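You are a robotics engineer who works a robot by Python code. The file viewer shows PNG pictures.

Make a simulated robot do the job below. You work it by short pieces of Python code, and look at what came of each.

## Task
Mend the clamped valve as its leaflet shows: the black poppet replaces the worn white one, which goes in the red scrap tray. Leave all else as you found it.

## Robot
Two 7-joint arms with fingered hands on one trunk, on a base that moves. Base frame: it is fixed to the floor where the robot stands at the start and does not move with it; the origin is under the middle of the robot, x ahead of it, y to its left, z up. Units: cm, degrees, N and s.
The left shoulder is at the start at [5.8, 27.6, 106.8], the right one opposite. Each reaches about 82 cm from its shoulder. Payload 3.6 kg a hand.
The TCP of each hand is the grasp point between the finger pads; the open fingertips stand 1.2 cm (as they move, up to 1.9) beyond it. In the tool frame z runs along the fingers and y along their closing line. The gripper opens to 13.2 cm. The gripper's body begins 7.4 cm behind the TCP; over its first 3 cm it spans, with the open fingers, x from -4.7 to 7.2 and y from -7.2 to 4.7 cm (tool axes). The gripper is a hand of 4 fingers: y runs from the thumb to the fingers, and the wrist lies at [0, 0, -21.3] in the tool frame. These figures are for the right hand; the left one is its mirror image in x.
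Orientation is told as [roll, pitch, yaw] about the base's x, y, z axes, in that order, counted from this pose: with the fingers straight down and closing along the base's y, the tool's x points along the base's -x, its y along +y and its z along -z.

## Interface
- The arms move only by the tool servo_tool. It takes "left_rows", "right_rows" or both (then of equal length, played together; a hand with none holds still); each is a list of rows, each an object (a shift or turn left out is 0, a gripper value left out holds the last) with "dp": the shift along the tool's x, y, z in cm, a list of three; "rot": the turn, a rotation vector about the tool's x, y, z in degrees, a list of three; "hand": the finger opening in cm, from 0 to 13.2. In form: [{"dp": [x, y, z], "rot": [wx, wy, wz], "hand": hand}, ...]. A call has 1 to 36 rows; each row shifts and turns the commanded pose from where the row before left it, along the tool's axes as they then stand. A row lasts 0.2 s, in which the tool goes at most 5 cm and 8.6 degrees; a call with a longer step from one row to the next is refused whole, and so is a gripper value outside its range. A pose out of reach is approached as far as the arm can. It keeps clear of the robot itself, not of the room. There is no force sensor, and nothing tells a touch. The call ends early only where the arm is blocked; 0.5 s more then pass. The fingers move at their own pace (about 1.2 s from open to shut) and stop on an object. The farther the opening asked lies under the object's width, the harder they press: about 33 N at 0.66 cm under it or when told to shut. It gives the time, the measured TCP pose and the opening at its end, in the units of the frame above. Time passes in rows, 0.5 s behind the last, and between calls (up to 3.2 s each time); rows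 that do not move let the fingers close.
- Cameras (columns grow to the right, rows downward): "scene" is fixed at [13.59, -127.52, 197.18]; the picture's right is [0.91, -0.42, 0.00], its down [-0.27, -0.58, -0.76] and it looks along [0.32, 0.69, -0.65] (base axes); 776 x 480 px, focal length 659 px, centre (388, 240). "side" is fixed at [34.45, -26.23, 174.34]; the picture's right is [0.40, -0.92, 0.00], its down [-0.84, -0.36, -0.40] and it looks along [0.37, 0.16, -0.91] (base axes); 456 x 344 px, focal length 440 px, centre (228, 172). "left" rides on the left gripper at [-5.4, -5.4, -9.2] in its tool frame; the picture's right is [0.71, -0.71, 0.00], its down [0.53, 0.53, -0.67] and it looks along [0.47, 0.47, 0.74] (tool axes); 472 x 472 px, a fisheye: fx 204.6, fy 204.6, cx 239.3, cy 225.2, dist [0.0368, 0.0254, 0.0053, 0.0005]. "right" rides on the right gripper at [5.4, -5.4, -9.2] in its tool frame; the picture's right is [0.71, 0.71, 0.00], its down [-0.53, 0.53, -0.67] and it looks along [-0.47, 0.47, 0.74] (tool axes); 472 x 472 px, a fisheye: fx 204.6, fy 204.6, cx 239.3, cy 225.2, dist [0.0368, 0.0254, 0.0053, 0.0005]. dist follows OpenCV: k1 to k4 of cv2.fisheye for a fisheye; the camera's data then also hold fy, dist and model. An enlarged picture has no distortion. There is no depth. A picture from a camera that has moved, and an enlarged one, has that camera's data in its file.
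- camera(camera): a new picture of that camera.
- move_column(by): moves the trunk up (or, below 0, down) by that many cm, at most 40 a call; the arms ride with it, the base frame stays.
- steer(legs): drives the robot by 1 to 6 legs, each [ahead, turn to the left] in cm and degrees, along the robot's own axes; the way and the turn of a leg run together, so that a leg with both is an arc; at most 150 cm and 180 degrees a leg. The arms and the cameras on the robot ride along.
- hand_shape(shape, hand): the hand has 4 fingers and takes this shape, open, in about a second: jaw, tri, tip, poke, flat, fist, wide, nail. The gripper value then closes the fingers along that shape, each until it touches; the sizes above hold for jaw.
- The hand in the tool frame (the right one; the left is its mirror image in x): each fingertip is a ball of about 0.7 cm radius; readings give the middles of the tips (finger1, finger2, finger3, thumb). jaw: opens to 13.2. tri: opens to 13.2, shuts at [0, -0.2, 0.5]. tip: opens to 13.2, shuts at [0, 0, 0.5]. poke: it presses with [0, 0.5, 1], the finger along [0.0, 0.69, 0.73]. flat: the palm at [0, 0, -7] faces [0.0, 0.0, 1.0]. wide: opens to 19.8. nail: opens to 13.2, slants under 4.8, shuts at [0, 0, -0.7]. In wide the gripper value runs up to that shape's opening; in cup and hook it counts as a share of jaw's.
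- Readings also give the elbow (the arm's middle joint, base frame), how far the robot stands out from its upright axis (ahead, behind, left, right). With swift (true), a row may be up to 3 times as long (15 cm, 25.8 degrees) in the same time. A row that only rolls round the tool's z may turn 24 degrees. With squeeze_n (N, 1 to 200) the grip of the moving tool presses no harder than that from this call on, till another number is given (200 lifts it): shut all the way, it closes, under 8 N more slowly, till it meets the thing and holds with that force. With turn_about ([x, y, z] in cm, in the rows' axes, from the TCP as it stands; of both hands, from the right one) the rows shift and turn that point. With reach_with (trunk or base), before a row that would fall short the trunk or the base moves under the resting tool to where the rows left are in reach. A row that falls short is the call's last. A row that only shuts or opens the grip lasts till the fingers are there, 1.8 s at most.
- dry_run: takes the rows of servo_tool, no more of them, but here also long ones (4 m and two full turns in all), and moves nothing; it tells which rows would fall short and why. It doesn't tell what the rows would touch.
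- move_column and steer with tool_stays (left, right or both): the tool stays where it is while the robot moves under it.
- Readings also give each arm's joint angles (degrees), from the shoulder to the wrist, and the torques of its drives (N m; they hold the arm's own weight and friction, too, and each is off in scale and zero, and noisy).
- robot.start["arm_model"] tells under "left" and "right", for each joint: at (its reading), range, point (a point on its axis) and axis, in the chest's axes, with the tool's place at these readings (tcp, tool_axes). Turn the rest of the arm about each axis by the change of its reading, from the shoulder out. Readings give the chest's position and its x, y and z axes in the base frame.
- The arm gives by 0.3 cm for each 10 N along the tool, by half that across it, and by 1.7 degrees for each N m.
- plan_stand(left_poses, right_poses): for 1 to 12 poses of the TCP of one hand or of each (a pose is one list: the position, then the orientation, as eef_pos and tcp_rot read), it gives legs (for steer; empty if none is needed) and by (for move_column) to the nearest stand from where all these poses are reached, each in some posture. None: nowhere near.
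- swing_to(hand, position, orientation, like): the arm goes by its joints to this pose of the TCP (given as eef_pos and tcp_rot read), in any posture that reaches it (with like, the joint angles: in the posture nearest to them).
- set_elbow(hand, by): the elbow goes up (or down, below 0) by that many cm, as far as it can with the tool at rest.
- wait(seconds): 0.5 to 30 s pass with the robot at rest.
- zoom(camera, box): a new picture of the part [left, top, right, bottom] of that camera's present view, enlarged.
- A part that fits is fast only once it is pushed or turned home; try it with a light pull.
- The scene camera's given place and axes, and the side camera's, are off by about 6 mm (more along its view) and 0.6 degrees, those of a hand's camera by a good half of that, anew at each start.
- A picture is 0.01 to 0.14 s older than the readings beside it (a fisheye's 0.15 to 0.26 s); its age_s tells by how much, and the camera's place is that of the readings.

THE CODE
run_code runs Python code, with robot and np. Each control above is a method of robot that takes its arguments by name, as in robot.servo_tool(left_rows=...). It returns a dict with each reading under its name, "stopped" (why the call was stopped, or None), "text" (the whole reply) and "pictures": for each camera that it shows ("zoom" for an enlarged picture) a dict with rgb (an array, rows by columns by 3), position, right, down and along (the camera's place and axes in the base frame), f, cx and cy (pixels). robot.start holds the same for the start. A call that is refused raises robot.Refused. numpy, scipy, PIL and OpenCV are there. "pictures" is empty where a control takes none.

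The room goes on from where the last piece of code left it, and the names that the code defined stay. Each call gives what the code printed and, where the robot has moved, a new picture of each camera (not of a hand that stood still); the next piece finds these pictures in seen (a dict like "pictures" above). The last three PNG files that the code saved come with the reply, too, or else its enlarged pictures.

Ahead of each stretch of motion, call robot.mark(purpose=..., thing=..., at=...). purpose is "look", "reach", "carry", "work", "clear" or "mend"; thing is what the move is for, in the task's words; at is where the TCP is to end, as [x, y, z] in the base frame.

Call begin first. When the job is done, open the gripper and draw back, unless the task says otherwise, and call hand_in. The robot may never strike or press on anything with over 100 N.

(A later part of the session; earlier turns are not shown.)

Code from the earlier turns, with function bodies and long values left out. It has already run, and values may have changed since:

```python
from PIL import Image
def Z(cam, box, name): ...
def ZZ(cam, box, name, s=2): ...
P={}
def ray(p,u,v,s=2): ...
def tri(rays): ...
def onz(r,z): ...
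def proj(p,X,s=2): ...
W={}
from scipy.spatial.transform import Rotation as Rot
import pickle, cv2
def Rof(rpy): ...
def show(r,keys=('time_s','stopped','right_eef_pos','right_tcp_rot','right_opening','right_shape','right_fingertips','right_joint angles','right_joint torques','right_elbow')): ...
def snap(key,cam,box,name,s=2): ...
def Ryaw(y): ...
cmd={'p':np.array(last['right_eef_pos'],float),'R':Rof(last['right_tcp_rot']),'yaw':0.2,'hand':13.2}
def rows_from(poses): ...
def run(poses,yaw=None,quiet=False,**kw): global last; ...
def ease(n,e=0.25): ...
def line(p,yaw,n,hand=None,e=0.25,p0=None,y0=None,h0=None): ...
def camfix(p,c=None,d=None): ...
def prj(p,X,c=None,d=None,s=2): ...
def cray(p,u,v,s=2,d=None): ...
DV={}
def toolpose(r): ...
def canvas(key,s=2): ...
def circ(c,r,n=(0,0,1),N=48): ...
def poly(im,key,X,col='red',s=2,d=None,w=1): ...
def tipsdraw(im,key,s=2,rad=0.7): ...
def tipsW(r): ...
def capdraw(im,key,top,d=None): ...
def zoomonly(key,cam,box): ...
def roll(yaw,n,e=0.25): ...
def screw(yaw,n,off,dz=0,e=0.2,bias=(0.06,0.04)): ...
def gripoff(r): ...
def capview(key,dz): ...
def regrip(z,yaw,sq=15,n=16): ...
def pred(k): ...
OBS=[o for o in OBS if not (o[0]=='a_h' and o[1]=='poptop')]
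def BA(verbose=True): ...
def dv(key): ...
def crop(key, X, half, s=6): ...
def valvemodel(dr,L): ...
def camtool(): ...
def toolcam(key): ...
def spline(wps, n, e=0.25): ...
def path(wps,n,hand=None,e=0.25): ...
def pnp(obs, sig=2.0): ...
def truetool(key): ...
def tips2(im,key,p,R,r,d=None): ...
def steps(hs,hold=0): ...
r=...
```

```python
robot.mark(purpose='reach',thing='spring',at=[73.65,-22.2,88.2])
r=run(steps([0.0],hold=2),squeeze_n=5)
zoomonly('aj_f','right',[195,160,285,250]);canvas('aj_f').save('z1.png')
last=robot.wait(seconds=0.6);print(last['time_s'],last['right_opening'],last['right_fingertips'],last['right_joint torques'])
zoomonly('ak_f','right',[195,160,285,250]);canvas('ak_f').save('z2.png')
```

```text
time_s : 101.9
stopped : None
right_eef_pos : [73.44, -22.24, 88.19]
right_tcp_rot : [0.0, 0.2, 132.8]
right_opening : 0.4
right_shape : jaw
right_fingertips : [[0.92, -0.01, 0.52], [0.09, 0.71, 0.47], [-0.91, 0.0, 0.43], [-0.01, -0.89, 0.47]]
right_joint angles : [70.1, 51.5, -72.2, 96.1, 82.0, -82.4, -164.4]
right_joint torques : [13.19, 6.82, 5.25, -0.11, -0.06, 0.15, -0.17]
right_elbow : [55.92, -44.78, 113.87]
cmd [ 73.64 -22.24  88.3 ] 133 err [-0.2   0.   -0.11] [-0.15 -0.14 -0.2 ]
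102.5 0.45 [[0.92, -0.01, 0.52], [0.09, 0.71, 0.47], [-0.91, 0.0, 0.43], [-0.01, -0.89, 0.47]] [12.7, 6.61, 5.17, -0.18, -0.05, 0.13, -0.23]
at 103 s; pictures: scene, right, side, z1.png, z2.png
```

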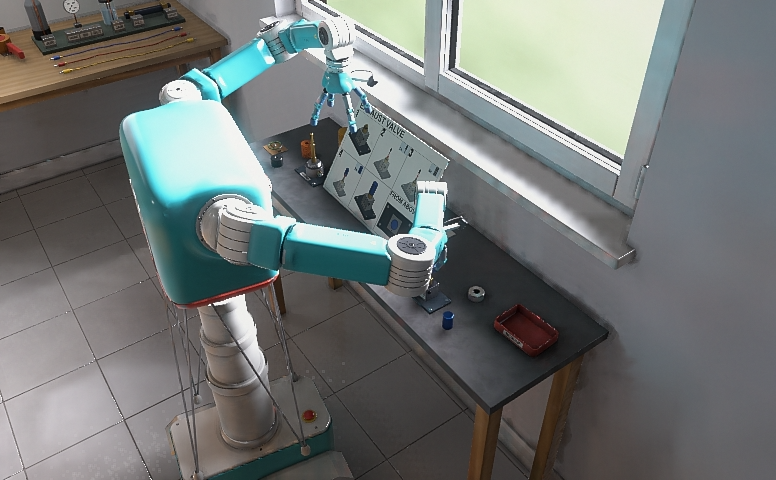

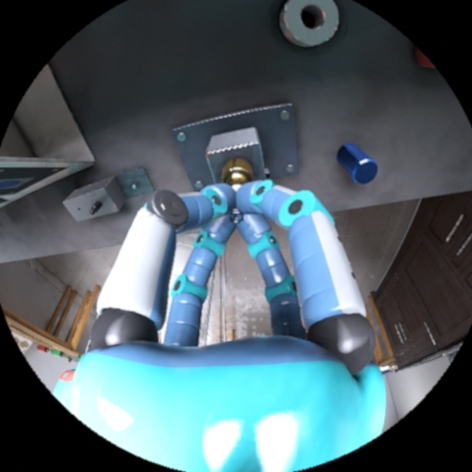

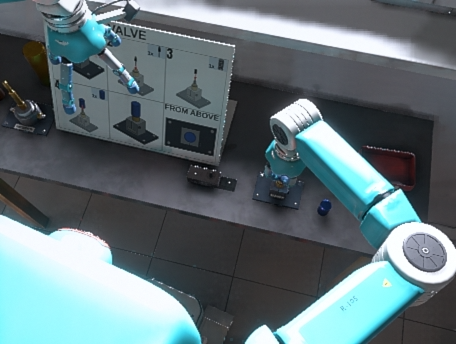

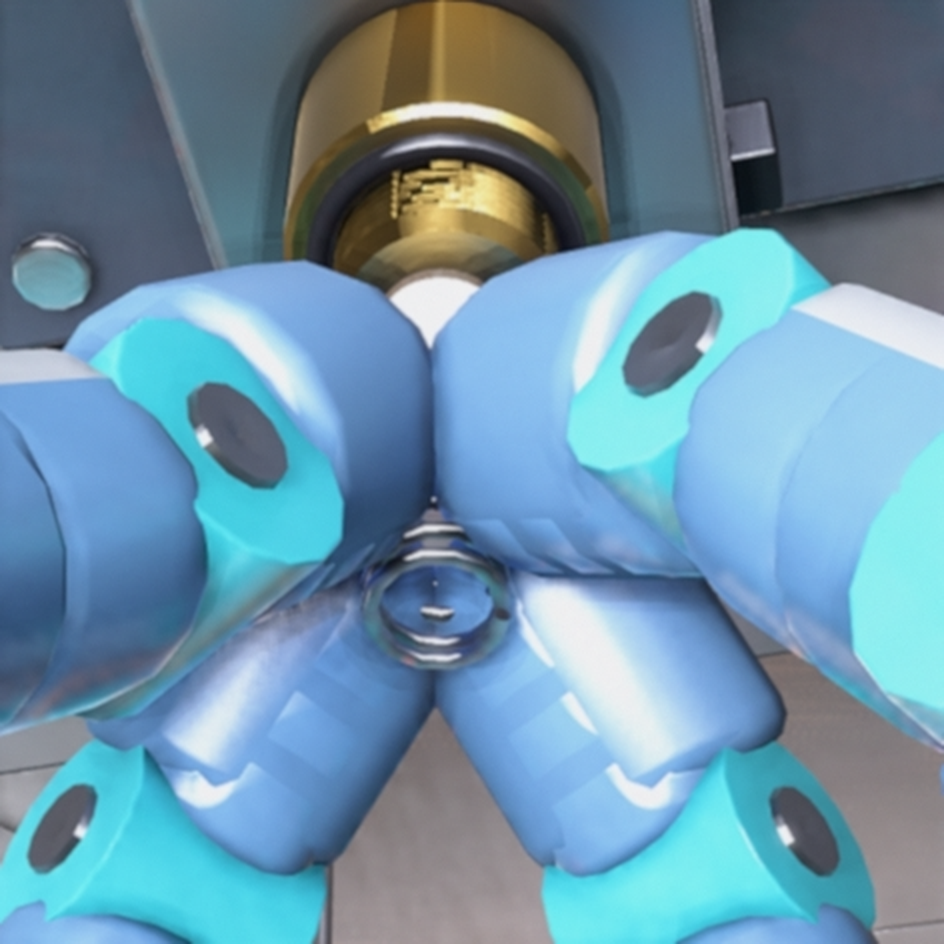

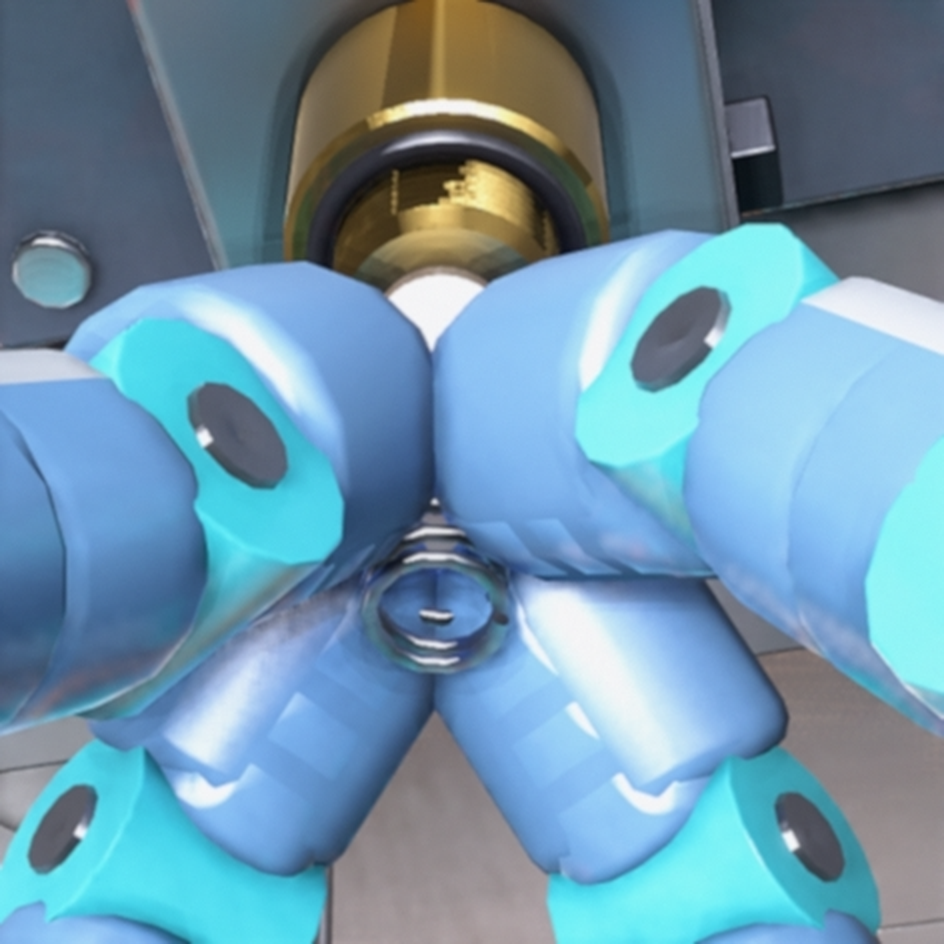

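```python
def onplane(r,ax,val):
    o,d=r;return o+d*(val-o[ax])/d[ax]
for key,th,f1 in [('ak_f',(238,435),(680,340)),('ai_f',(88,320),(830,217))]:
    tc=toolcam(key)
    print(key,'thumb DIP',onplane(cray(tc,*th),0,0.85),'f1 DIP',onplane(cray(tc,*f1),1,-0.85))
tc=toolcam('ak_f');print('f2 DIP',onplane(cray(tc,803,835),0,0.85),'f3',onplane(cray(tc,60,828),1,-0.85))
print('spring top in tool',onplane(cray(tc,437,614),2,-0.12))
PEG=W['pegtop'].copy()
ha=(W['hBL']+W['hFL']-W['hBR']-W['hFR'])[:2];ha/=np.linalg.norm(ha);print('holder axis az',np.degrees(np.arctan2(ha[1],ha[0])))
hb=np.array([ha[1],-ha[0]]);hc=(W['hBR']+W['hFR'])[:2]/2
print('peg to face',(hc-PEG[:2])@ha,(hc-PEG[:2])@hb,'poppet',(W['poptop'][:2]-hc)@ha,(W['poptop'][:2]-hc)@hb,'hole',(W['hole'][:2]-hc)@ha,(W['hole'][:2]-hc)@hb)
def clear(yaw,tz,rt,rd,zd):
    best=9
    for k in range(4):
        a=np.radians(yaw+90*k);e=np.array([np.cos(a),np.sin(a)])
        for s in np.linspace(0,1,11):
            r_=rt+(rd-rt)*s;z=tz-(0.5+(zd-0.5)*s);q=PEG[:2]+e*r_-hc
            d=np.linalg.norm([max(0,-q@ha),max(0,abs(q@hb)-1.57),max(0,z-80.72)]);best=min(best,d)
    return best
for yaw in [133,145]:
    print(yaw,[round(clear(yaw,tz,rt,rd,-0.95),2) for tz in [79.95,80.2,80.4] for rt,rd in [(0.9,1.9),(1.4,2.45),(1.8,2.85)]])
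```

```text
ak_f thumb DIP [ 0.85 -2.02 -1.54] f1 DIP [ 2.35 -0.85 -1.16]
ai_f thumb DIP [ 0.85 -2.82 -1.55] f1 DIP [ 3.17 -0.85 -1.13]
f2 DIP [ 0.85  1.87 -1.24] f3 [-2.   -0.85 -1.12]
spring top in tool [-0.12  0.1  -0.12]
holder axis az 99.72408942528469
peg to face 2.3001606741399816 -0.00285725101552847 poppet 2.0013949260782278 0.012138343853306782 hole 5.497557750042595 -0.03426189276732306
133 [np.float64(0.73), np.float64(0.31), np.float64(0.04), np.float64(0.83), np.float64(0.44), np.float64(0.17), np.float64(0.93), np.float64(0.55), np.float64(0.27)]
145 [np.float64(0.97), np.float64(0.61), np.float64(0.51), np.float64(1.04), np.float64(0.7), np.float64(0.53), np.float64(1.13), np.float64(0.79), np.float64(0.58)]
at 103 s; pictures: none, as the robot has not moved
```

```python
robot.mark(purpose='carry',thing='spring',at=[70.72,-10.88,80.2])
GRIPcmd=cmd['p'].copy()
r=run(line(cmd['p']+[0,0,2.2],133,6,None,e=0.4))
zoomonly('al_f','right',[195,160,285,250]);canvas('al_f').save('z1.png')
zoomonly('al_sd','side',[247,152,323,209]);canvas('al_sd').save('z2.png')
```

```text
time_s : 104.2
stopped : None
right_eef_pos : [73.67, -22.15, 90.41]
right_tcp_rot : [0.0, 0.2, 132.8]
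right_opening : 0.45
right_shape : jaw
right_fingertips : [[0.92, -0.01, 0.52], [-0.02, 0.95, 0.56], [-0.91, 0.0, 0.43], [-0.01, -0.89, 0.47]]
right_joint angles : [73.0, 52.9, -72.3, 97.3, 84.8, -83.7, -164.0]
right_joint torques : [13.24, 6.79, 5.43, -0.01, -0.01, 0.04, -0.22]
right_elbow : [56.06, -45.25, 115.18]
cmd [ 73.64 -22.24  90.5 ] 133 err [ 0.03  0.09 -0.09] [-0.15 -0.14 -0.2 ]
at 104 s; pictures: scene, right, side, z1.png, z2.png
```

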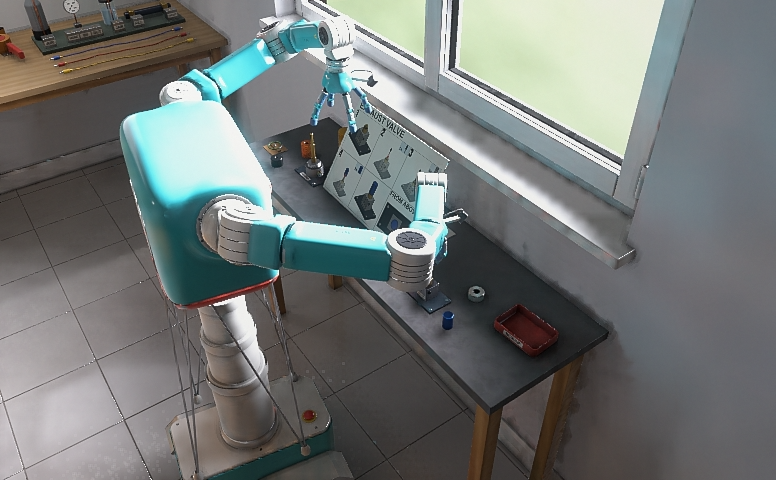

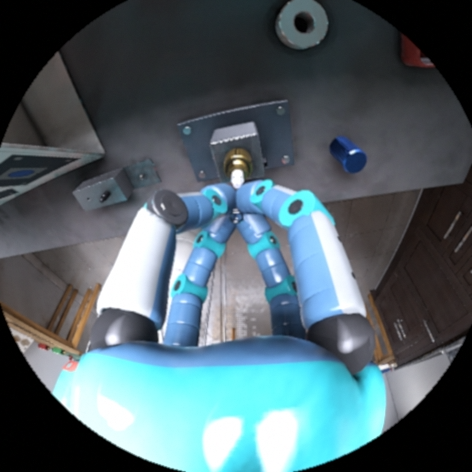

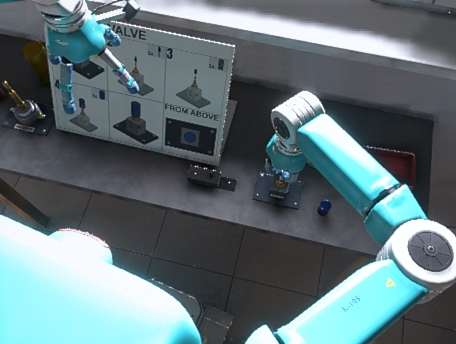

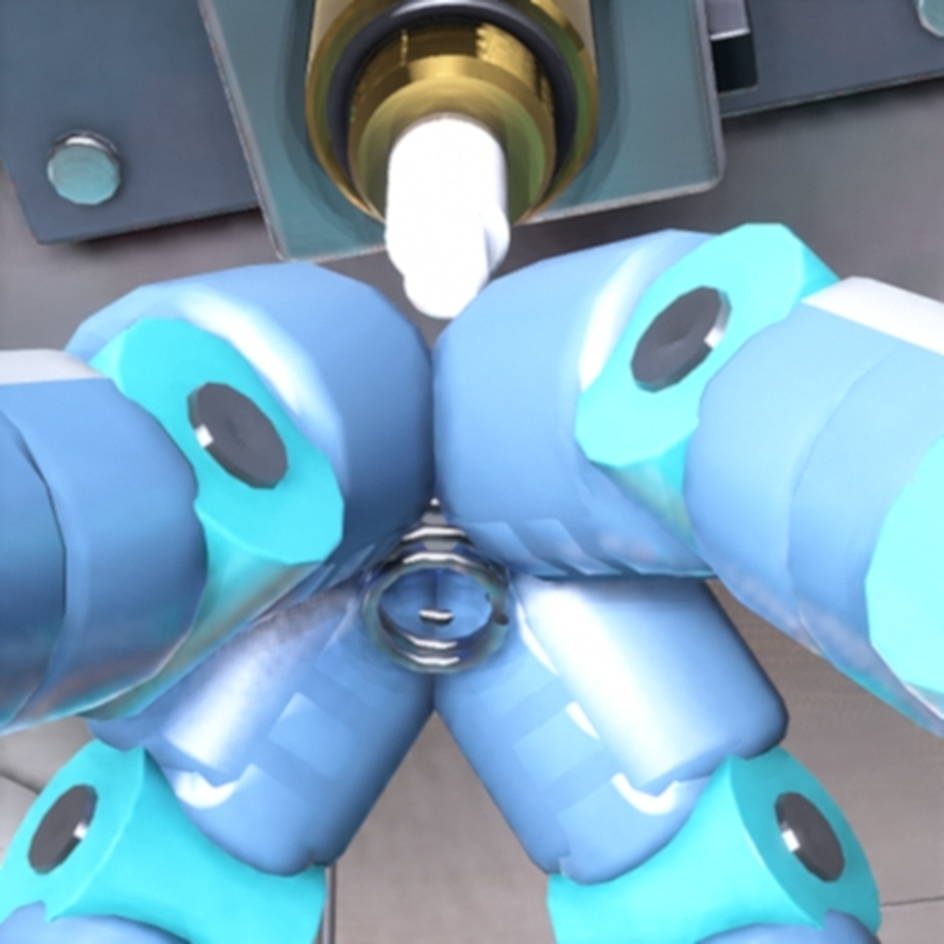

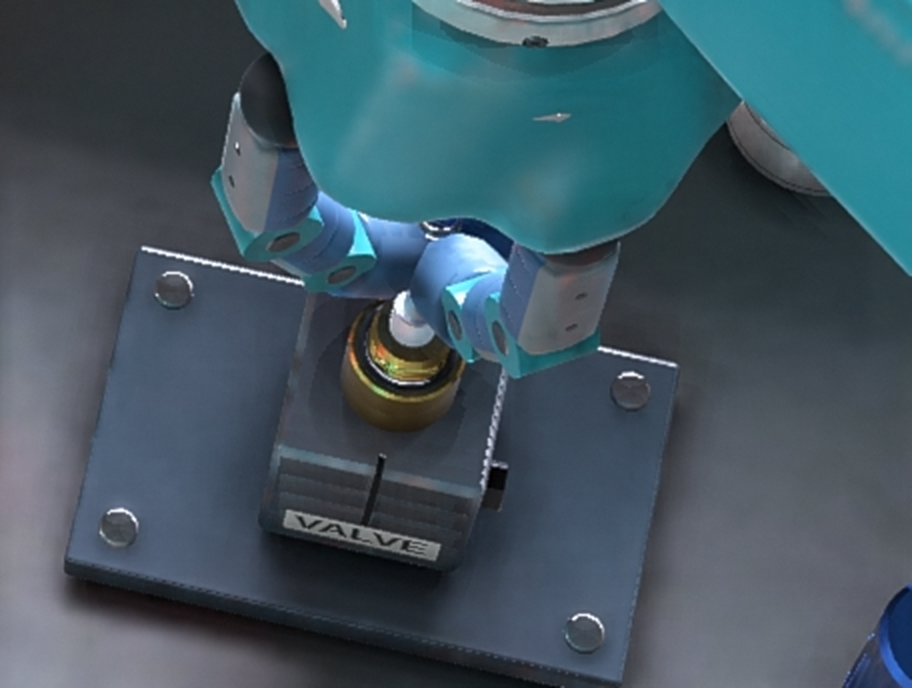

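```python
ps=path([[72.4,-16.5,89.8,139],[70.9,-11.5,86,144.5],[70.72,-10.93,81.9,145]],12)
print(robot.dry_run(right_rows=rows_from(ps))['text'])
r=run(ps,yaw=145)
zoomonly('am_f','right',[195,160,285,250]);canvas('am_f').save('z1.png')
zoomonly('am_v','right',[160,130,300,220]);canvas('am_v').save('z2.png');pred('am_v');pred('am_f')
zoomonly('am_sc','scene',[362,236,420,286]);canvas('am_sc').save('z3.png')
```

```text
every row is in reach
right fingertips at the last pose, as now bent (base frame): [[71.4, -11.5, 81.2], [70.2, -11.7, 81.2], [70.0, -10.5, 81.2], [71.2, -10.2, 81.2]]
time_s : 107.1
stopped : None
right_eef_pos : [70.64, -10.93, 81.67]
right_tcp_rot : [0.0, 0.1, 144.5]
right_opening : 0.44
right_shape : jaw
right_fingertips : [[0.92, -0.01, 0.52], [0.03, 0.95, 0.6], [-0.91, 0.0, 0.43], [0.04, -0.78, 0.46]]
right_joint angles : [70.0, 33.9, -78.4, 91.2, 74.9, -78.9, -162.9]
right_joint torques : [13.41, 5.83, 5.32, 0.77, -0.06, 0.14, -0.22]
right_elbow : [59.14, -36.88, 109.65]
cmd [ 70.72 -10.93  81.9 ] 145 err [-0.08 -0.   -0.23] [-0.06 -0.08 -0.5 ]
am_v {'poptop': [15.0, 775.0], 'pegtop': [521.0, 580.0], 'hBR': [253.0, 518.0], 'hFR': [300.0, 792.0], 'hpBR': [690.0, 402.0], 'hpFR': [670.0, 663.0]}
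am_f {'pegtop': [435.0, 305.0], 'hFR': [69.0, 655.0], 'hpBR': [713.0, 12.0], 'hpFR': [680.0, 442.0]}
at 107 s; pictures: scene, right, side, z1.png, z2.png, z3.png
```

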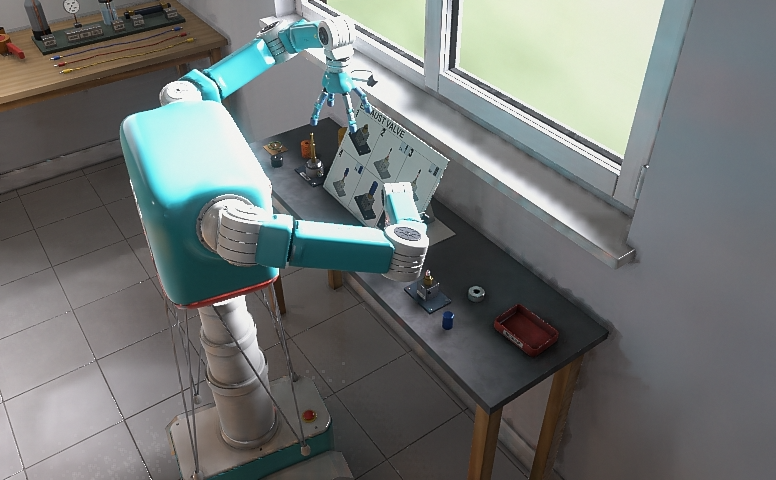

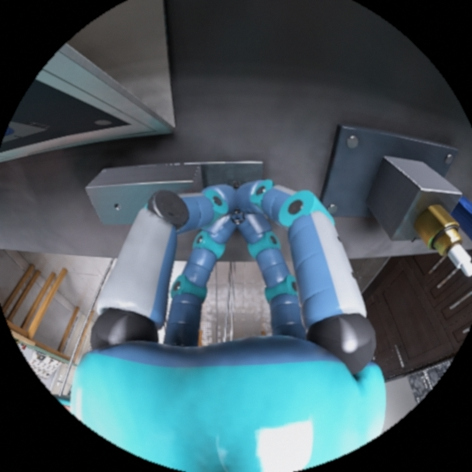

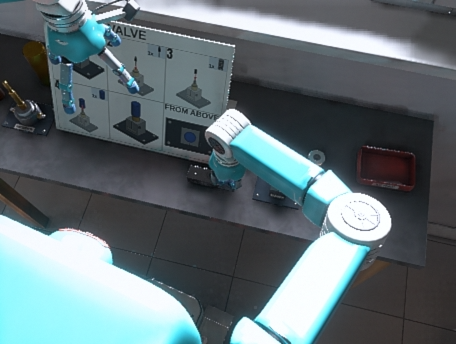

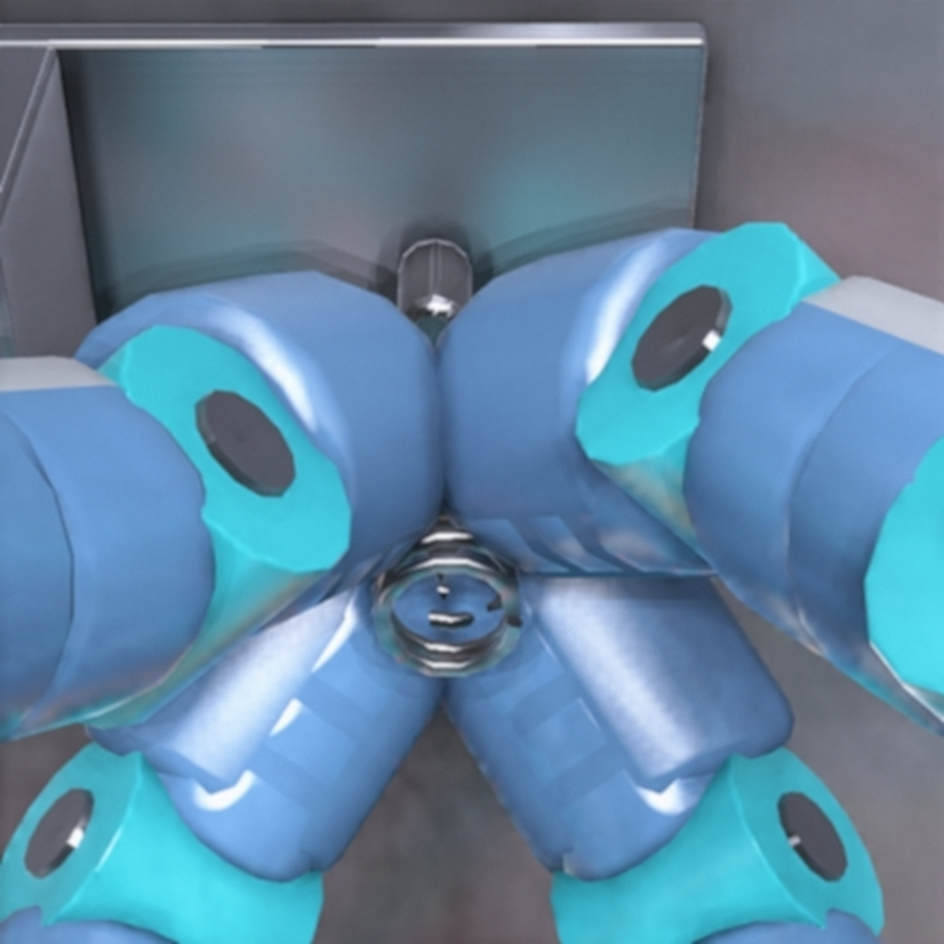

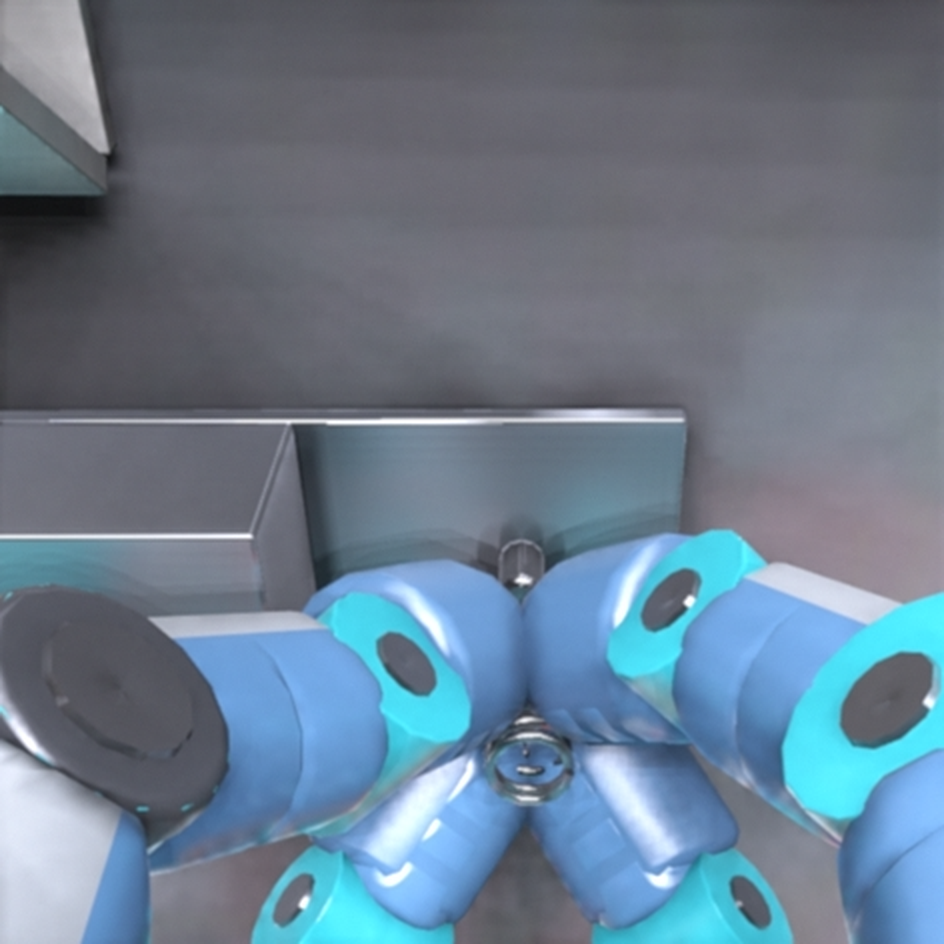

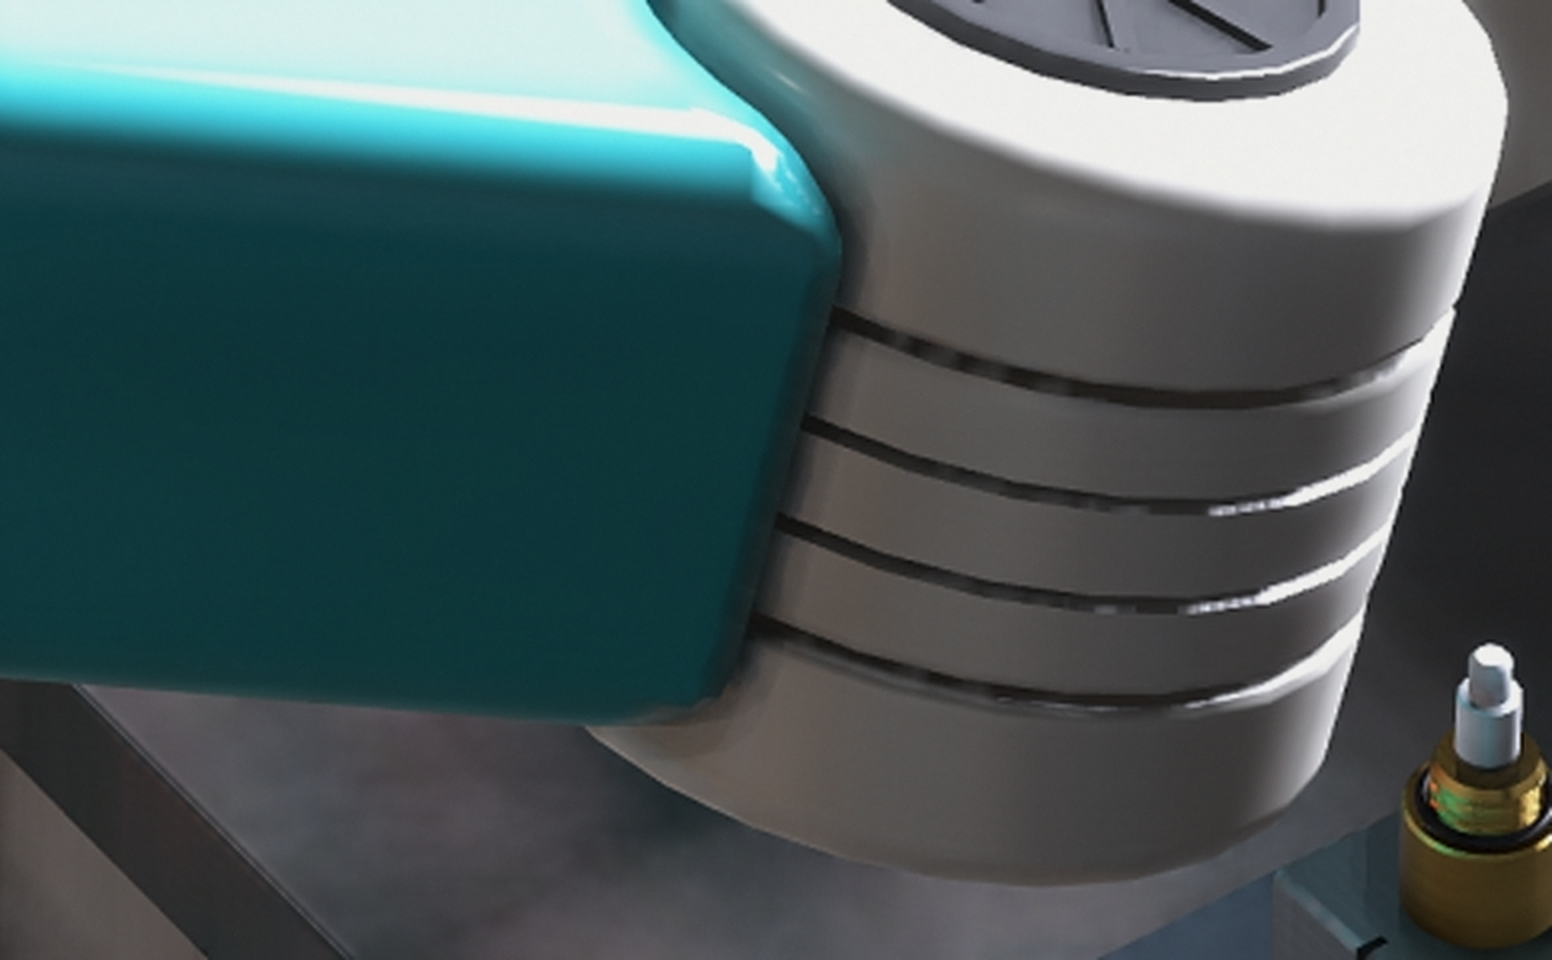

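```python
zoomonly('am_l','right',[75,150,165,240]);canvas('am_l').save('z1.png');pred('am_l')
zoomonly('am_r','right',[312,115,462,240]);canvas('am_r').save('z2.png');pred('am_r')
im=canvas('am_f');
for z,rr in [(78.4,.25),(79.05,.25),(79.17,.15)]: poly(im,'am_f',circ(np.r_[PEG[:2],z],rr))
im.crop((300,150,600,450)).resize((900,900),Image.BICUBIC).save('z3.png')
```

```text
am_l {'hole': [519.0, 582.0], 'poptop': [881.0, 706.0], 'hBL': [162.0, 407.0], 'hFL': [378.0, 723.0]}
am_r {'boltFR': [510.0, 670.0], 'boltBR': [755.0, 412.0], 'plateBR': [848.0, 349.0], 'plateFR': [514.0, 694.0], 'boltBL': [186.0, 413.0], 'boltFL': [79.0, 670.0], 'plateBL': [149.0, 352.0], 'plateFL': [27.0, 694.0]}
at 107 s; pictures: z1.png, z2.png, z3.png
```

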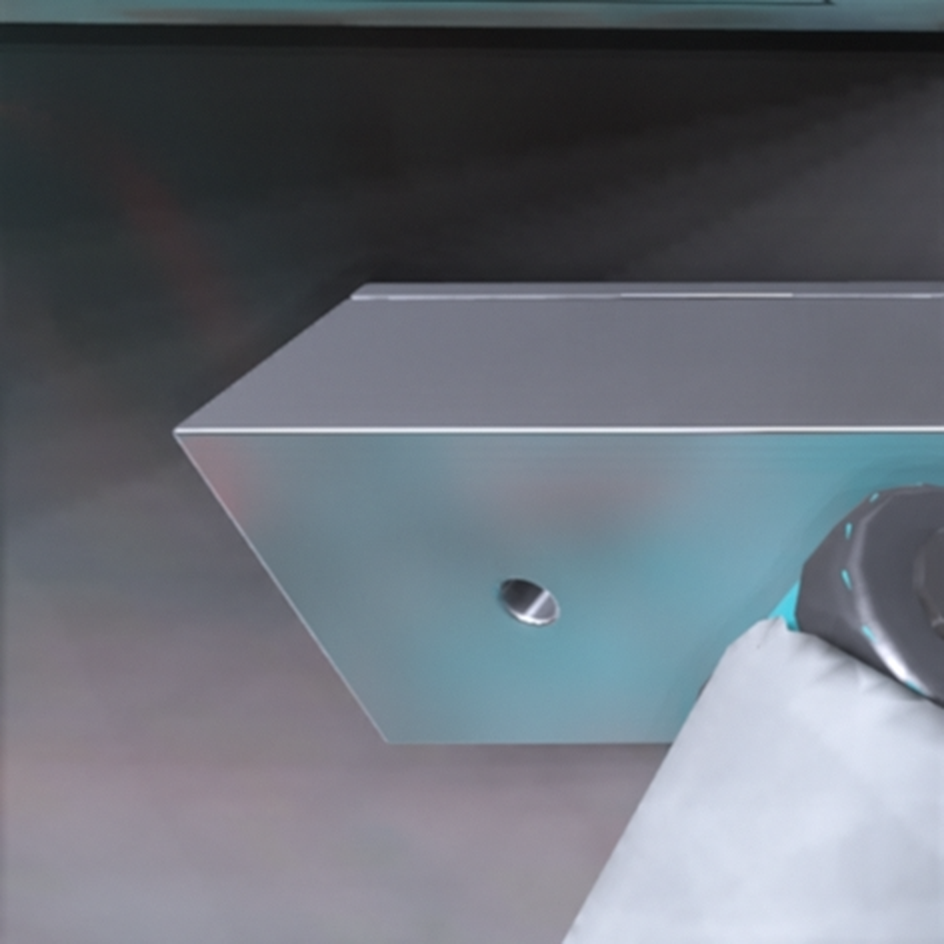

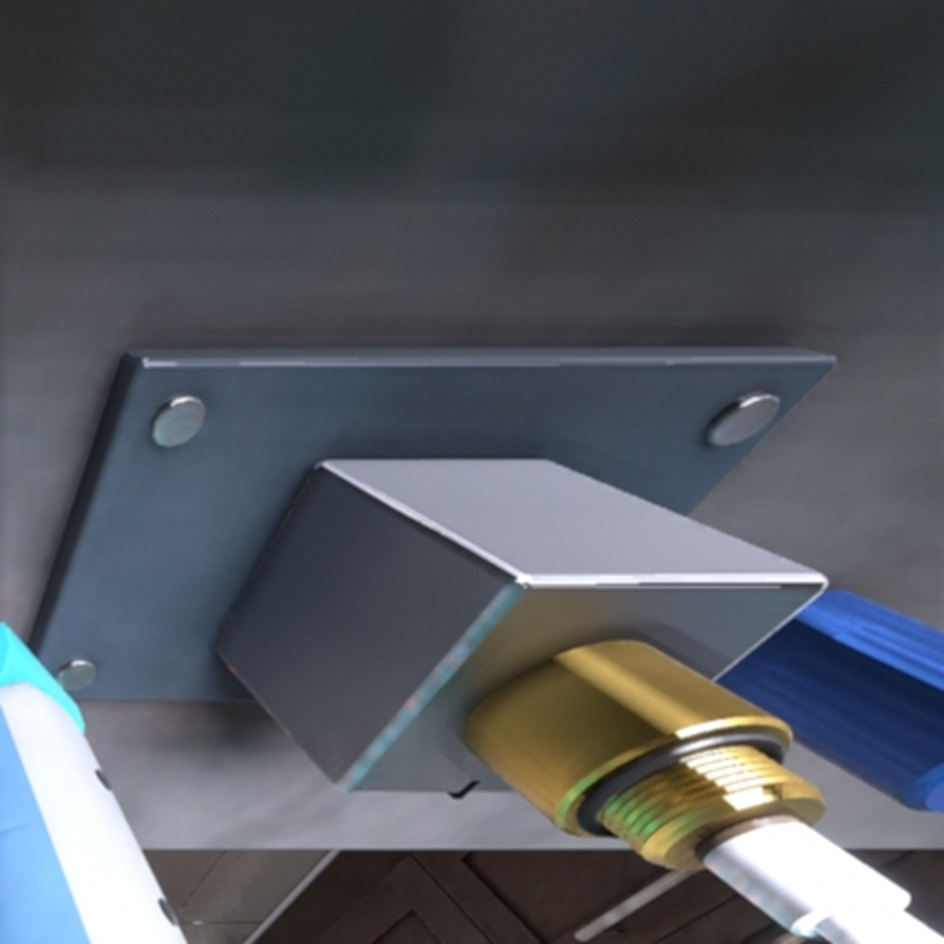

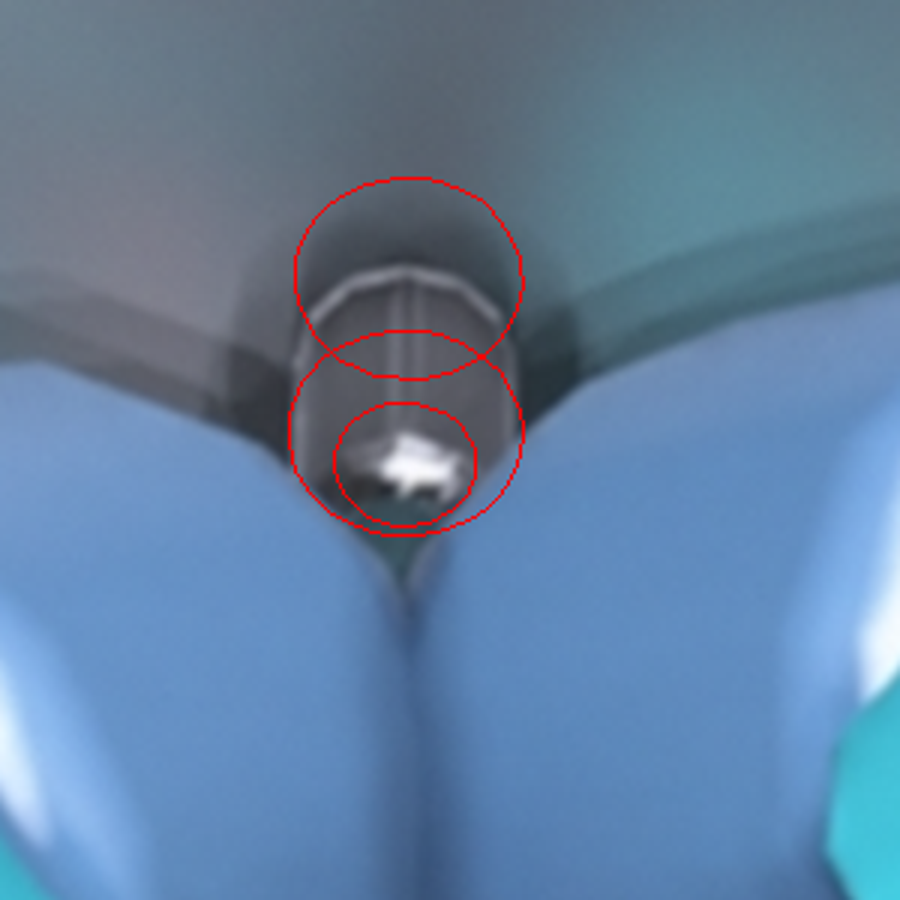

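```python
OBS+=[('am_f','pegtop',433.5,335,3),('am_f','hpBR',705,43,3),('am_v','hBR',252,537,2.5),('am_l','hBL',175,432,2.5),('am_l','hFL',387,743,2.5),('am_l','hole',529,603,2),
('am_r','boltBL',179,423,2),('am_r','boltBR',745,421,2),('am_r','boltFL',77,675,2),('am_r','plateBR',837,362,3),('am_r','plateBL',140,363,3)]
OBS+=[('s_v','boltFR',715,638,2),('s_v','boltBR',700,322,2),('s_v','boltBL',142,452,2),('s_f','boltFL',87,298,2),('u_v','boltFR',735,673,2),('u_v','boltBR',723,340,2),('u_v','boltBL',120,478,2)]
BA()
PEG=W['pegtop'].copy();AX=(W['captop'][:2]+np.mean([W['bolt'+k] for k in ['FL','FR','BL','BR']],0)[:2])/2
p,R=truetool('am_f');print('true',p,Rot.from_matrix(R@Ryaw(cmd['yaw']).T).as_rotvec(degrees=True),'cmd',cmd['p'])
print('peg top in tool',R.T@(PEG-p))
zpl=(W['hpBR'][2]+W['hpFR'][2])/2
b=onz(cray(P['am_f'],435,272,d=DV['am']),zpl);print('peg base',b,R.T@(b-p))
tc=toolcam('am_f')
for z in [-0.07,-0.15]: print('spring top',onplane(cray(tc,446,617),2,z))
print('free spring top at grip',onplane(cray(tc,441,604),2,-0.07))
```

```text
rms 0.422695397675528
scene [ 0.13  0.05  0.25  0.56 -0.13  0.44] [0.38 0.39 0.52 0.14 0.13 0.16]
side [-0.16 -0.24 -1.04 -0.08  0.15 -0.1 ] [0.3  0.33 0.39 0.18 0.17 0.15]
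right [ 0.12  0.08  0.7  -0.16  0.11 -0.24] [0.04 0.21 0.24 0.11 0.12 0.13]
a [-0.09 -0.01  0.08  0.04  0.06 -0.03]
am [ 0.1  -0.01 -0.    0.01 -0.05 -0.08]
b [ 0.06 -0.05 -0.04 -0.15  0.01  0.01]
c [-0.02  0.03  0.    0.03 -0.01  0.53]
d [ 0.01 -0.04  0.06 -0.05 -0.03 -0.01]
e [-0.02  0.02 -0.01  0.02  0.02 -0.02]
f [-0.1   0.05 -0.08  0.02  0.04 -0.18]
g [-0.1  -0.05 -0.   -0.    0.1   0.25]
n [ 0.03  0.03  0.   -0.   -0.06  0.01]
r [ 0.02  0.    0.02  0.04 -0.03  0.01]
s [ 0.04  0.05 -0.04  0.04 -0.06 -0.09]
u [ 0.04 -0.02  0.01 -0.03 -0.03 -0.01]
boltBL [ 75.42 -17.28  79.12] [0.04 0.03 0.33]
boltBR [ 77.01 -26.33  79.13] [0.04 0.04 0.33]
boltFL [ 70.31 -18.16  79.09] [0.03 0.03 0.33]
boltFR [ 71.9  -27.22  79.12] [0.04 0.04 0.33]
captop [ 73.66 -22.24  88.98] [0.03 0.03 0.32]
hBL [70.55 -1.01 80.73] [0.06 0.08 0.33]
hBR [71.82 -8.33 80.73] [0.05 0.05 0.33]
hFL [67.46 -1.55 80.73] [0.07 0.07 0.33]
hFR [68.74 -8.88 80.76] [0.05 0.05 0.33]
hole [69.3  -3.21 80.73] [0.06 0.07 0.33]
hpBR [ 72.51 -12.28  78.41] [0.04 0.04 0.34]
hpFR [ 69.4  -12.85  78.43] [0.04 0.05 0.34]
pegtop [ 70.67 -10.89  79.21] [0.04 0.05 0.33]
plateBL [ 76.1  -16.33  78.86] [0.04 0.04 0.33]
plateBR [ 77.98 -27.    78.91] [0.04 0.04 0.33]
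plateFL [ 69.34 -17.48  78.87] [0.04 0.04 0.33]
plateFR [ 71.26 -28.19  78.95] [0.04 0.04 0.33]
poptop [69.95 -6.64 82.35] [0.05 0.06 0.33]
ring [ 84.79 -27.76  80.17] [0.06 0.05 0.34]
true [ 70.66 -10.96  81.7 ] [-0.08 -0.19 -0.52] cmd [ 70.72 -10.93  81.9 ]
peg top in tool [-0.04 -0.06  2.49]
peg base [ 70.65 -10.89  78.42] [-0.06 -0.04  3.28]
spring top [-0.12  0.16 -0.07]
spring top [-0.07  0.12 -0.15]
free spring top at grip [-0.07  0.08 -0.07]
at 107 s; pictures: none, as the robot has not moved
```

```python
q=cmd['p']+[0.10,0.115,0]
ps=[(q+[0,0,-0.3],cmd['R'],None)]+line(np.r_[q[:2],80.68],145,4,None,p0=q+[0,0,-0.3],e=0.3)
r=run(ps)
zoomonly('an_f','right',[195,160,285,250]);canvas('an_f').save('z1.png')
def cmpgrip(keys,name='z2.png',box=(160,250,290,360),s=4):
    a=np.hstack([P[k]['rgb'][box[1]:box[3],box[0]:box[2]] for k in keys]);Image.fromarray(a).resize((a.shape[1]*s,a.shape[0]*s),Image.BICUBIC).save(name)
    t=cv2.cvtColor(P[keys[0]]['rgb'],cv2.COLOR_RGB2GRAY)[box[1]+25:box[3]-20,box[0]+22:box[2]-25].astype(np.float32)
    for k in keys[1:]:
        g=cv2.cvtColor(P[k]['rgb'],cv2.COLOR_RGB2GRAY)[box[1]:box[3],box[0]:box[2]].astype(np.float32)
        m=cv2.matchTemplate(g,t,cv2.TM_CCOEFF_NORMED);y,x=np.unravel_index(m.argmax(),m.shape);print(k,'shift px(2x)',2*(x-22),2*(y-25),m.max())
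cmpgrip(['am_f','an_f'])
```

```text
time_s : 108.6
stopped : None
right_eef_pos : [70.83, -10.87, 80.72]
right_tcp_rot : [-0.1, 0.2, 144.6]
right_opening : 0.43
right_shape : jaw
right_fingertips : [[0.92, -0.01, 0.52], [0.03, 0.95, 0.6], [-0.91, 0.0, 0.43], [0.04, -0.78, 0.46]]
right_joint angles : [69.2, 32.9, -78.9, 89.4, 74.1, -77.9, -163.6]
right_joint torques : [12.49, 6.01, 4.22, 0.3, 0.0, -0.13, -0.2]
right_elbow : [58.8, -36.4, 108.92]
cmd [ 70.82 -10.81  80.68] 145 err [ 0.01 -0.06  0.04] [-0.03 -0.22 -0.4 ]
an_f shift px(2x) -4 4 0.8145191
at 109 s; pictures: scene, right, side, z1.png, z2.png
```

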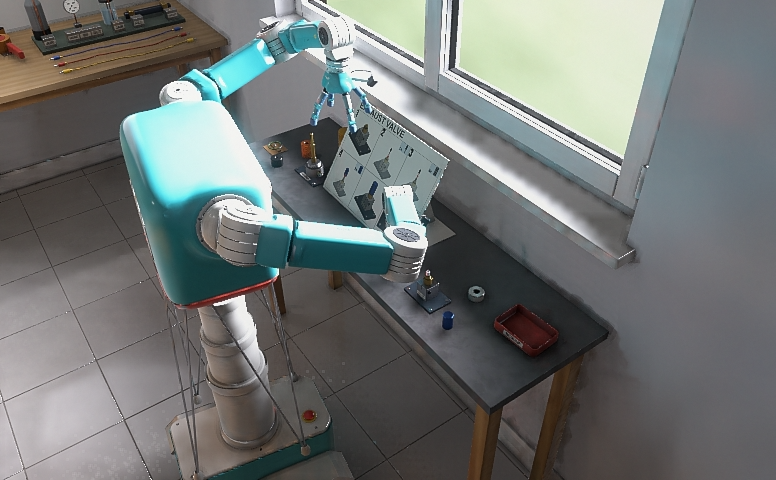

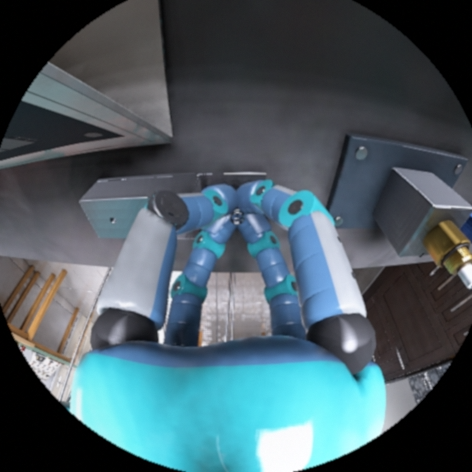

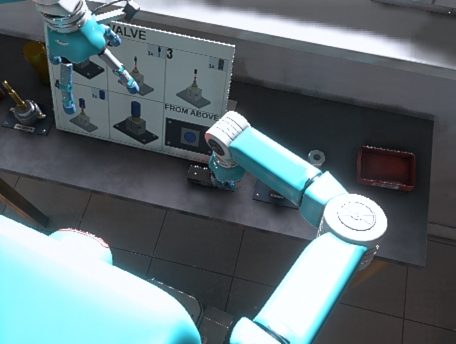

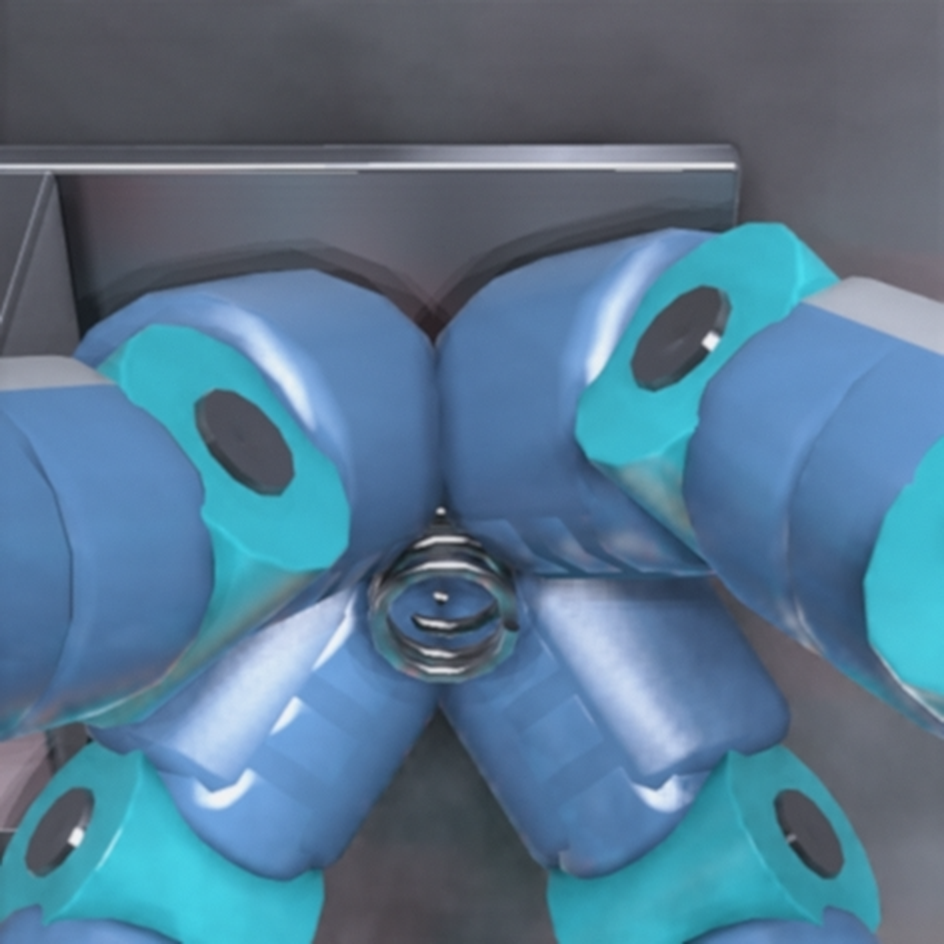

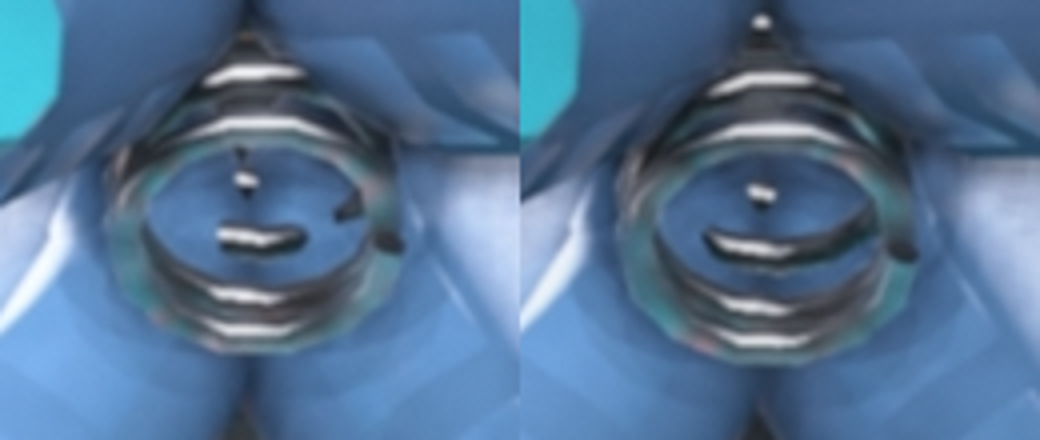

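```python
zoomonly('an_l','right',[70,160,160,250]);canvas('an_l').save('z1.png');pred('an_l')
zoomonly('an_r','right',[318,122,468,247]);canvas('an_r').save('z2.png');pred('an_r');pred('an_f')
```

```text
an_l {'hole': [533.0, 611.0], 'poptop': [907.0, 754.0], 'hBL': [156.0, 439.0], 'hFL': [388.0, 748.0]}
an_r {'boltFR': [511.0, 677.0], 'boltBR': [776.0, 427.0], 'plateBR': [875.0, 364.0], 'plateFR': [513.0, 699.0], 'boltBL': [190.0, 428.0], 'boltFL': [74.0, 677.0], 'plateBL': [152.0, 366.0], 'plateFL': [20.0, 699.0]}
an_f {'pegtop': [456.0, 455.0], 'hFR': [72.0, 818.0], 'hpBR': [745.0, 152.0], 'hpFR': [707.0, 577.0]}
at 109 s; pictures: z1.png, z2.png
```

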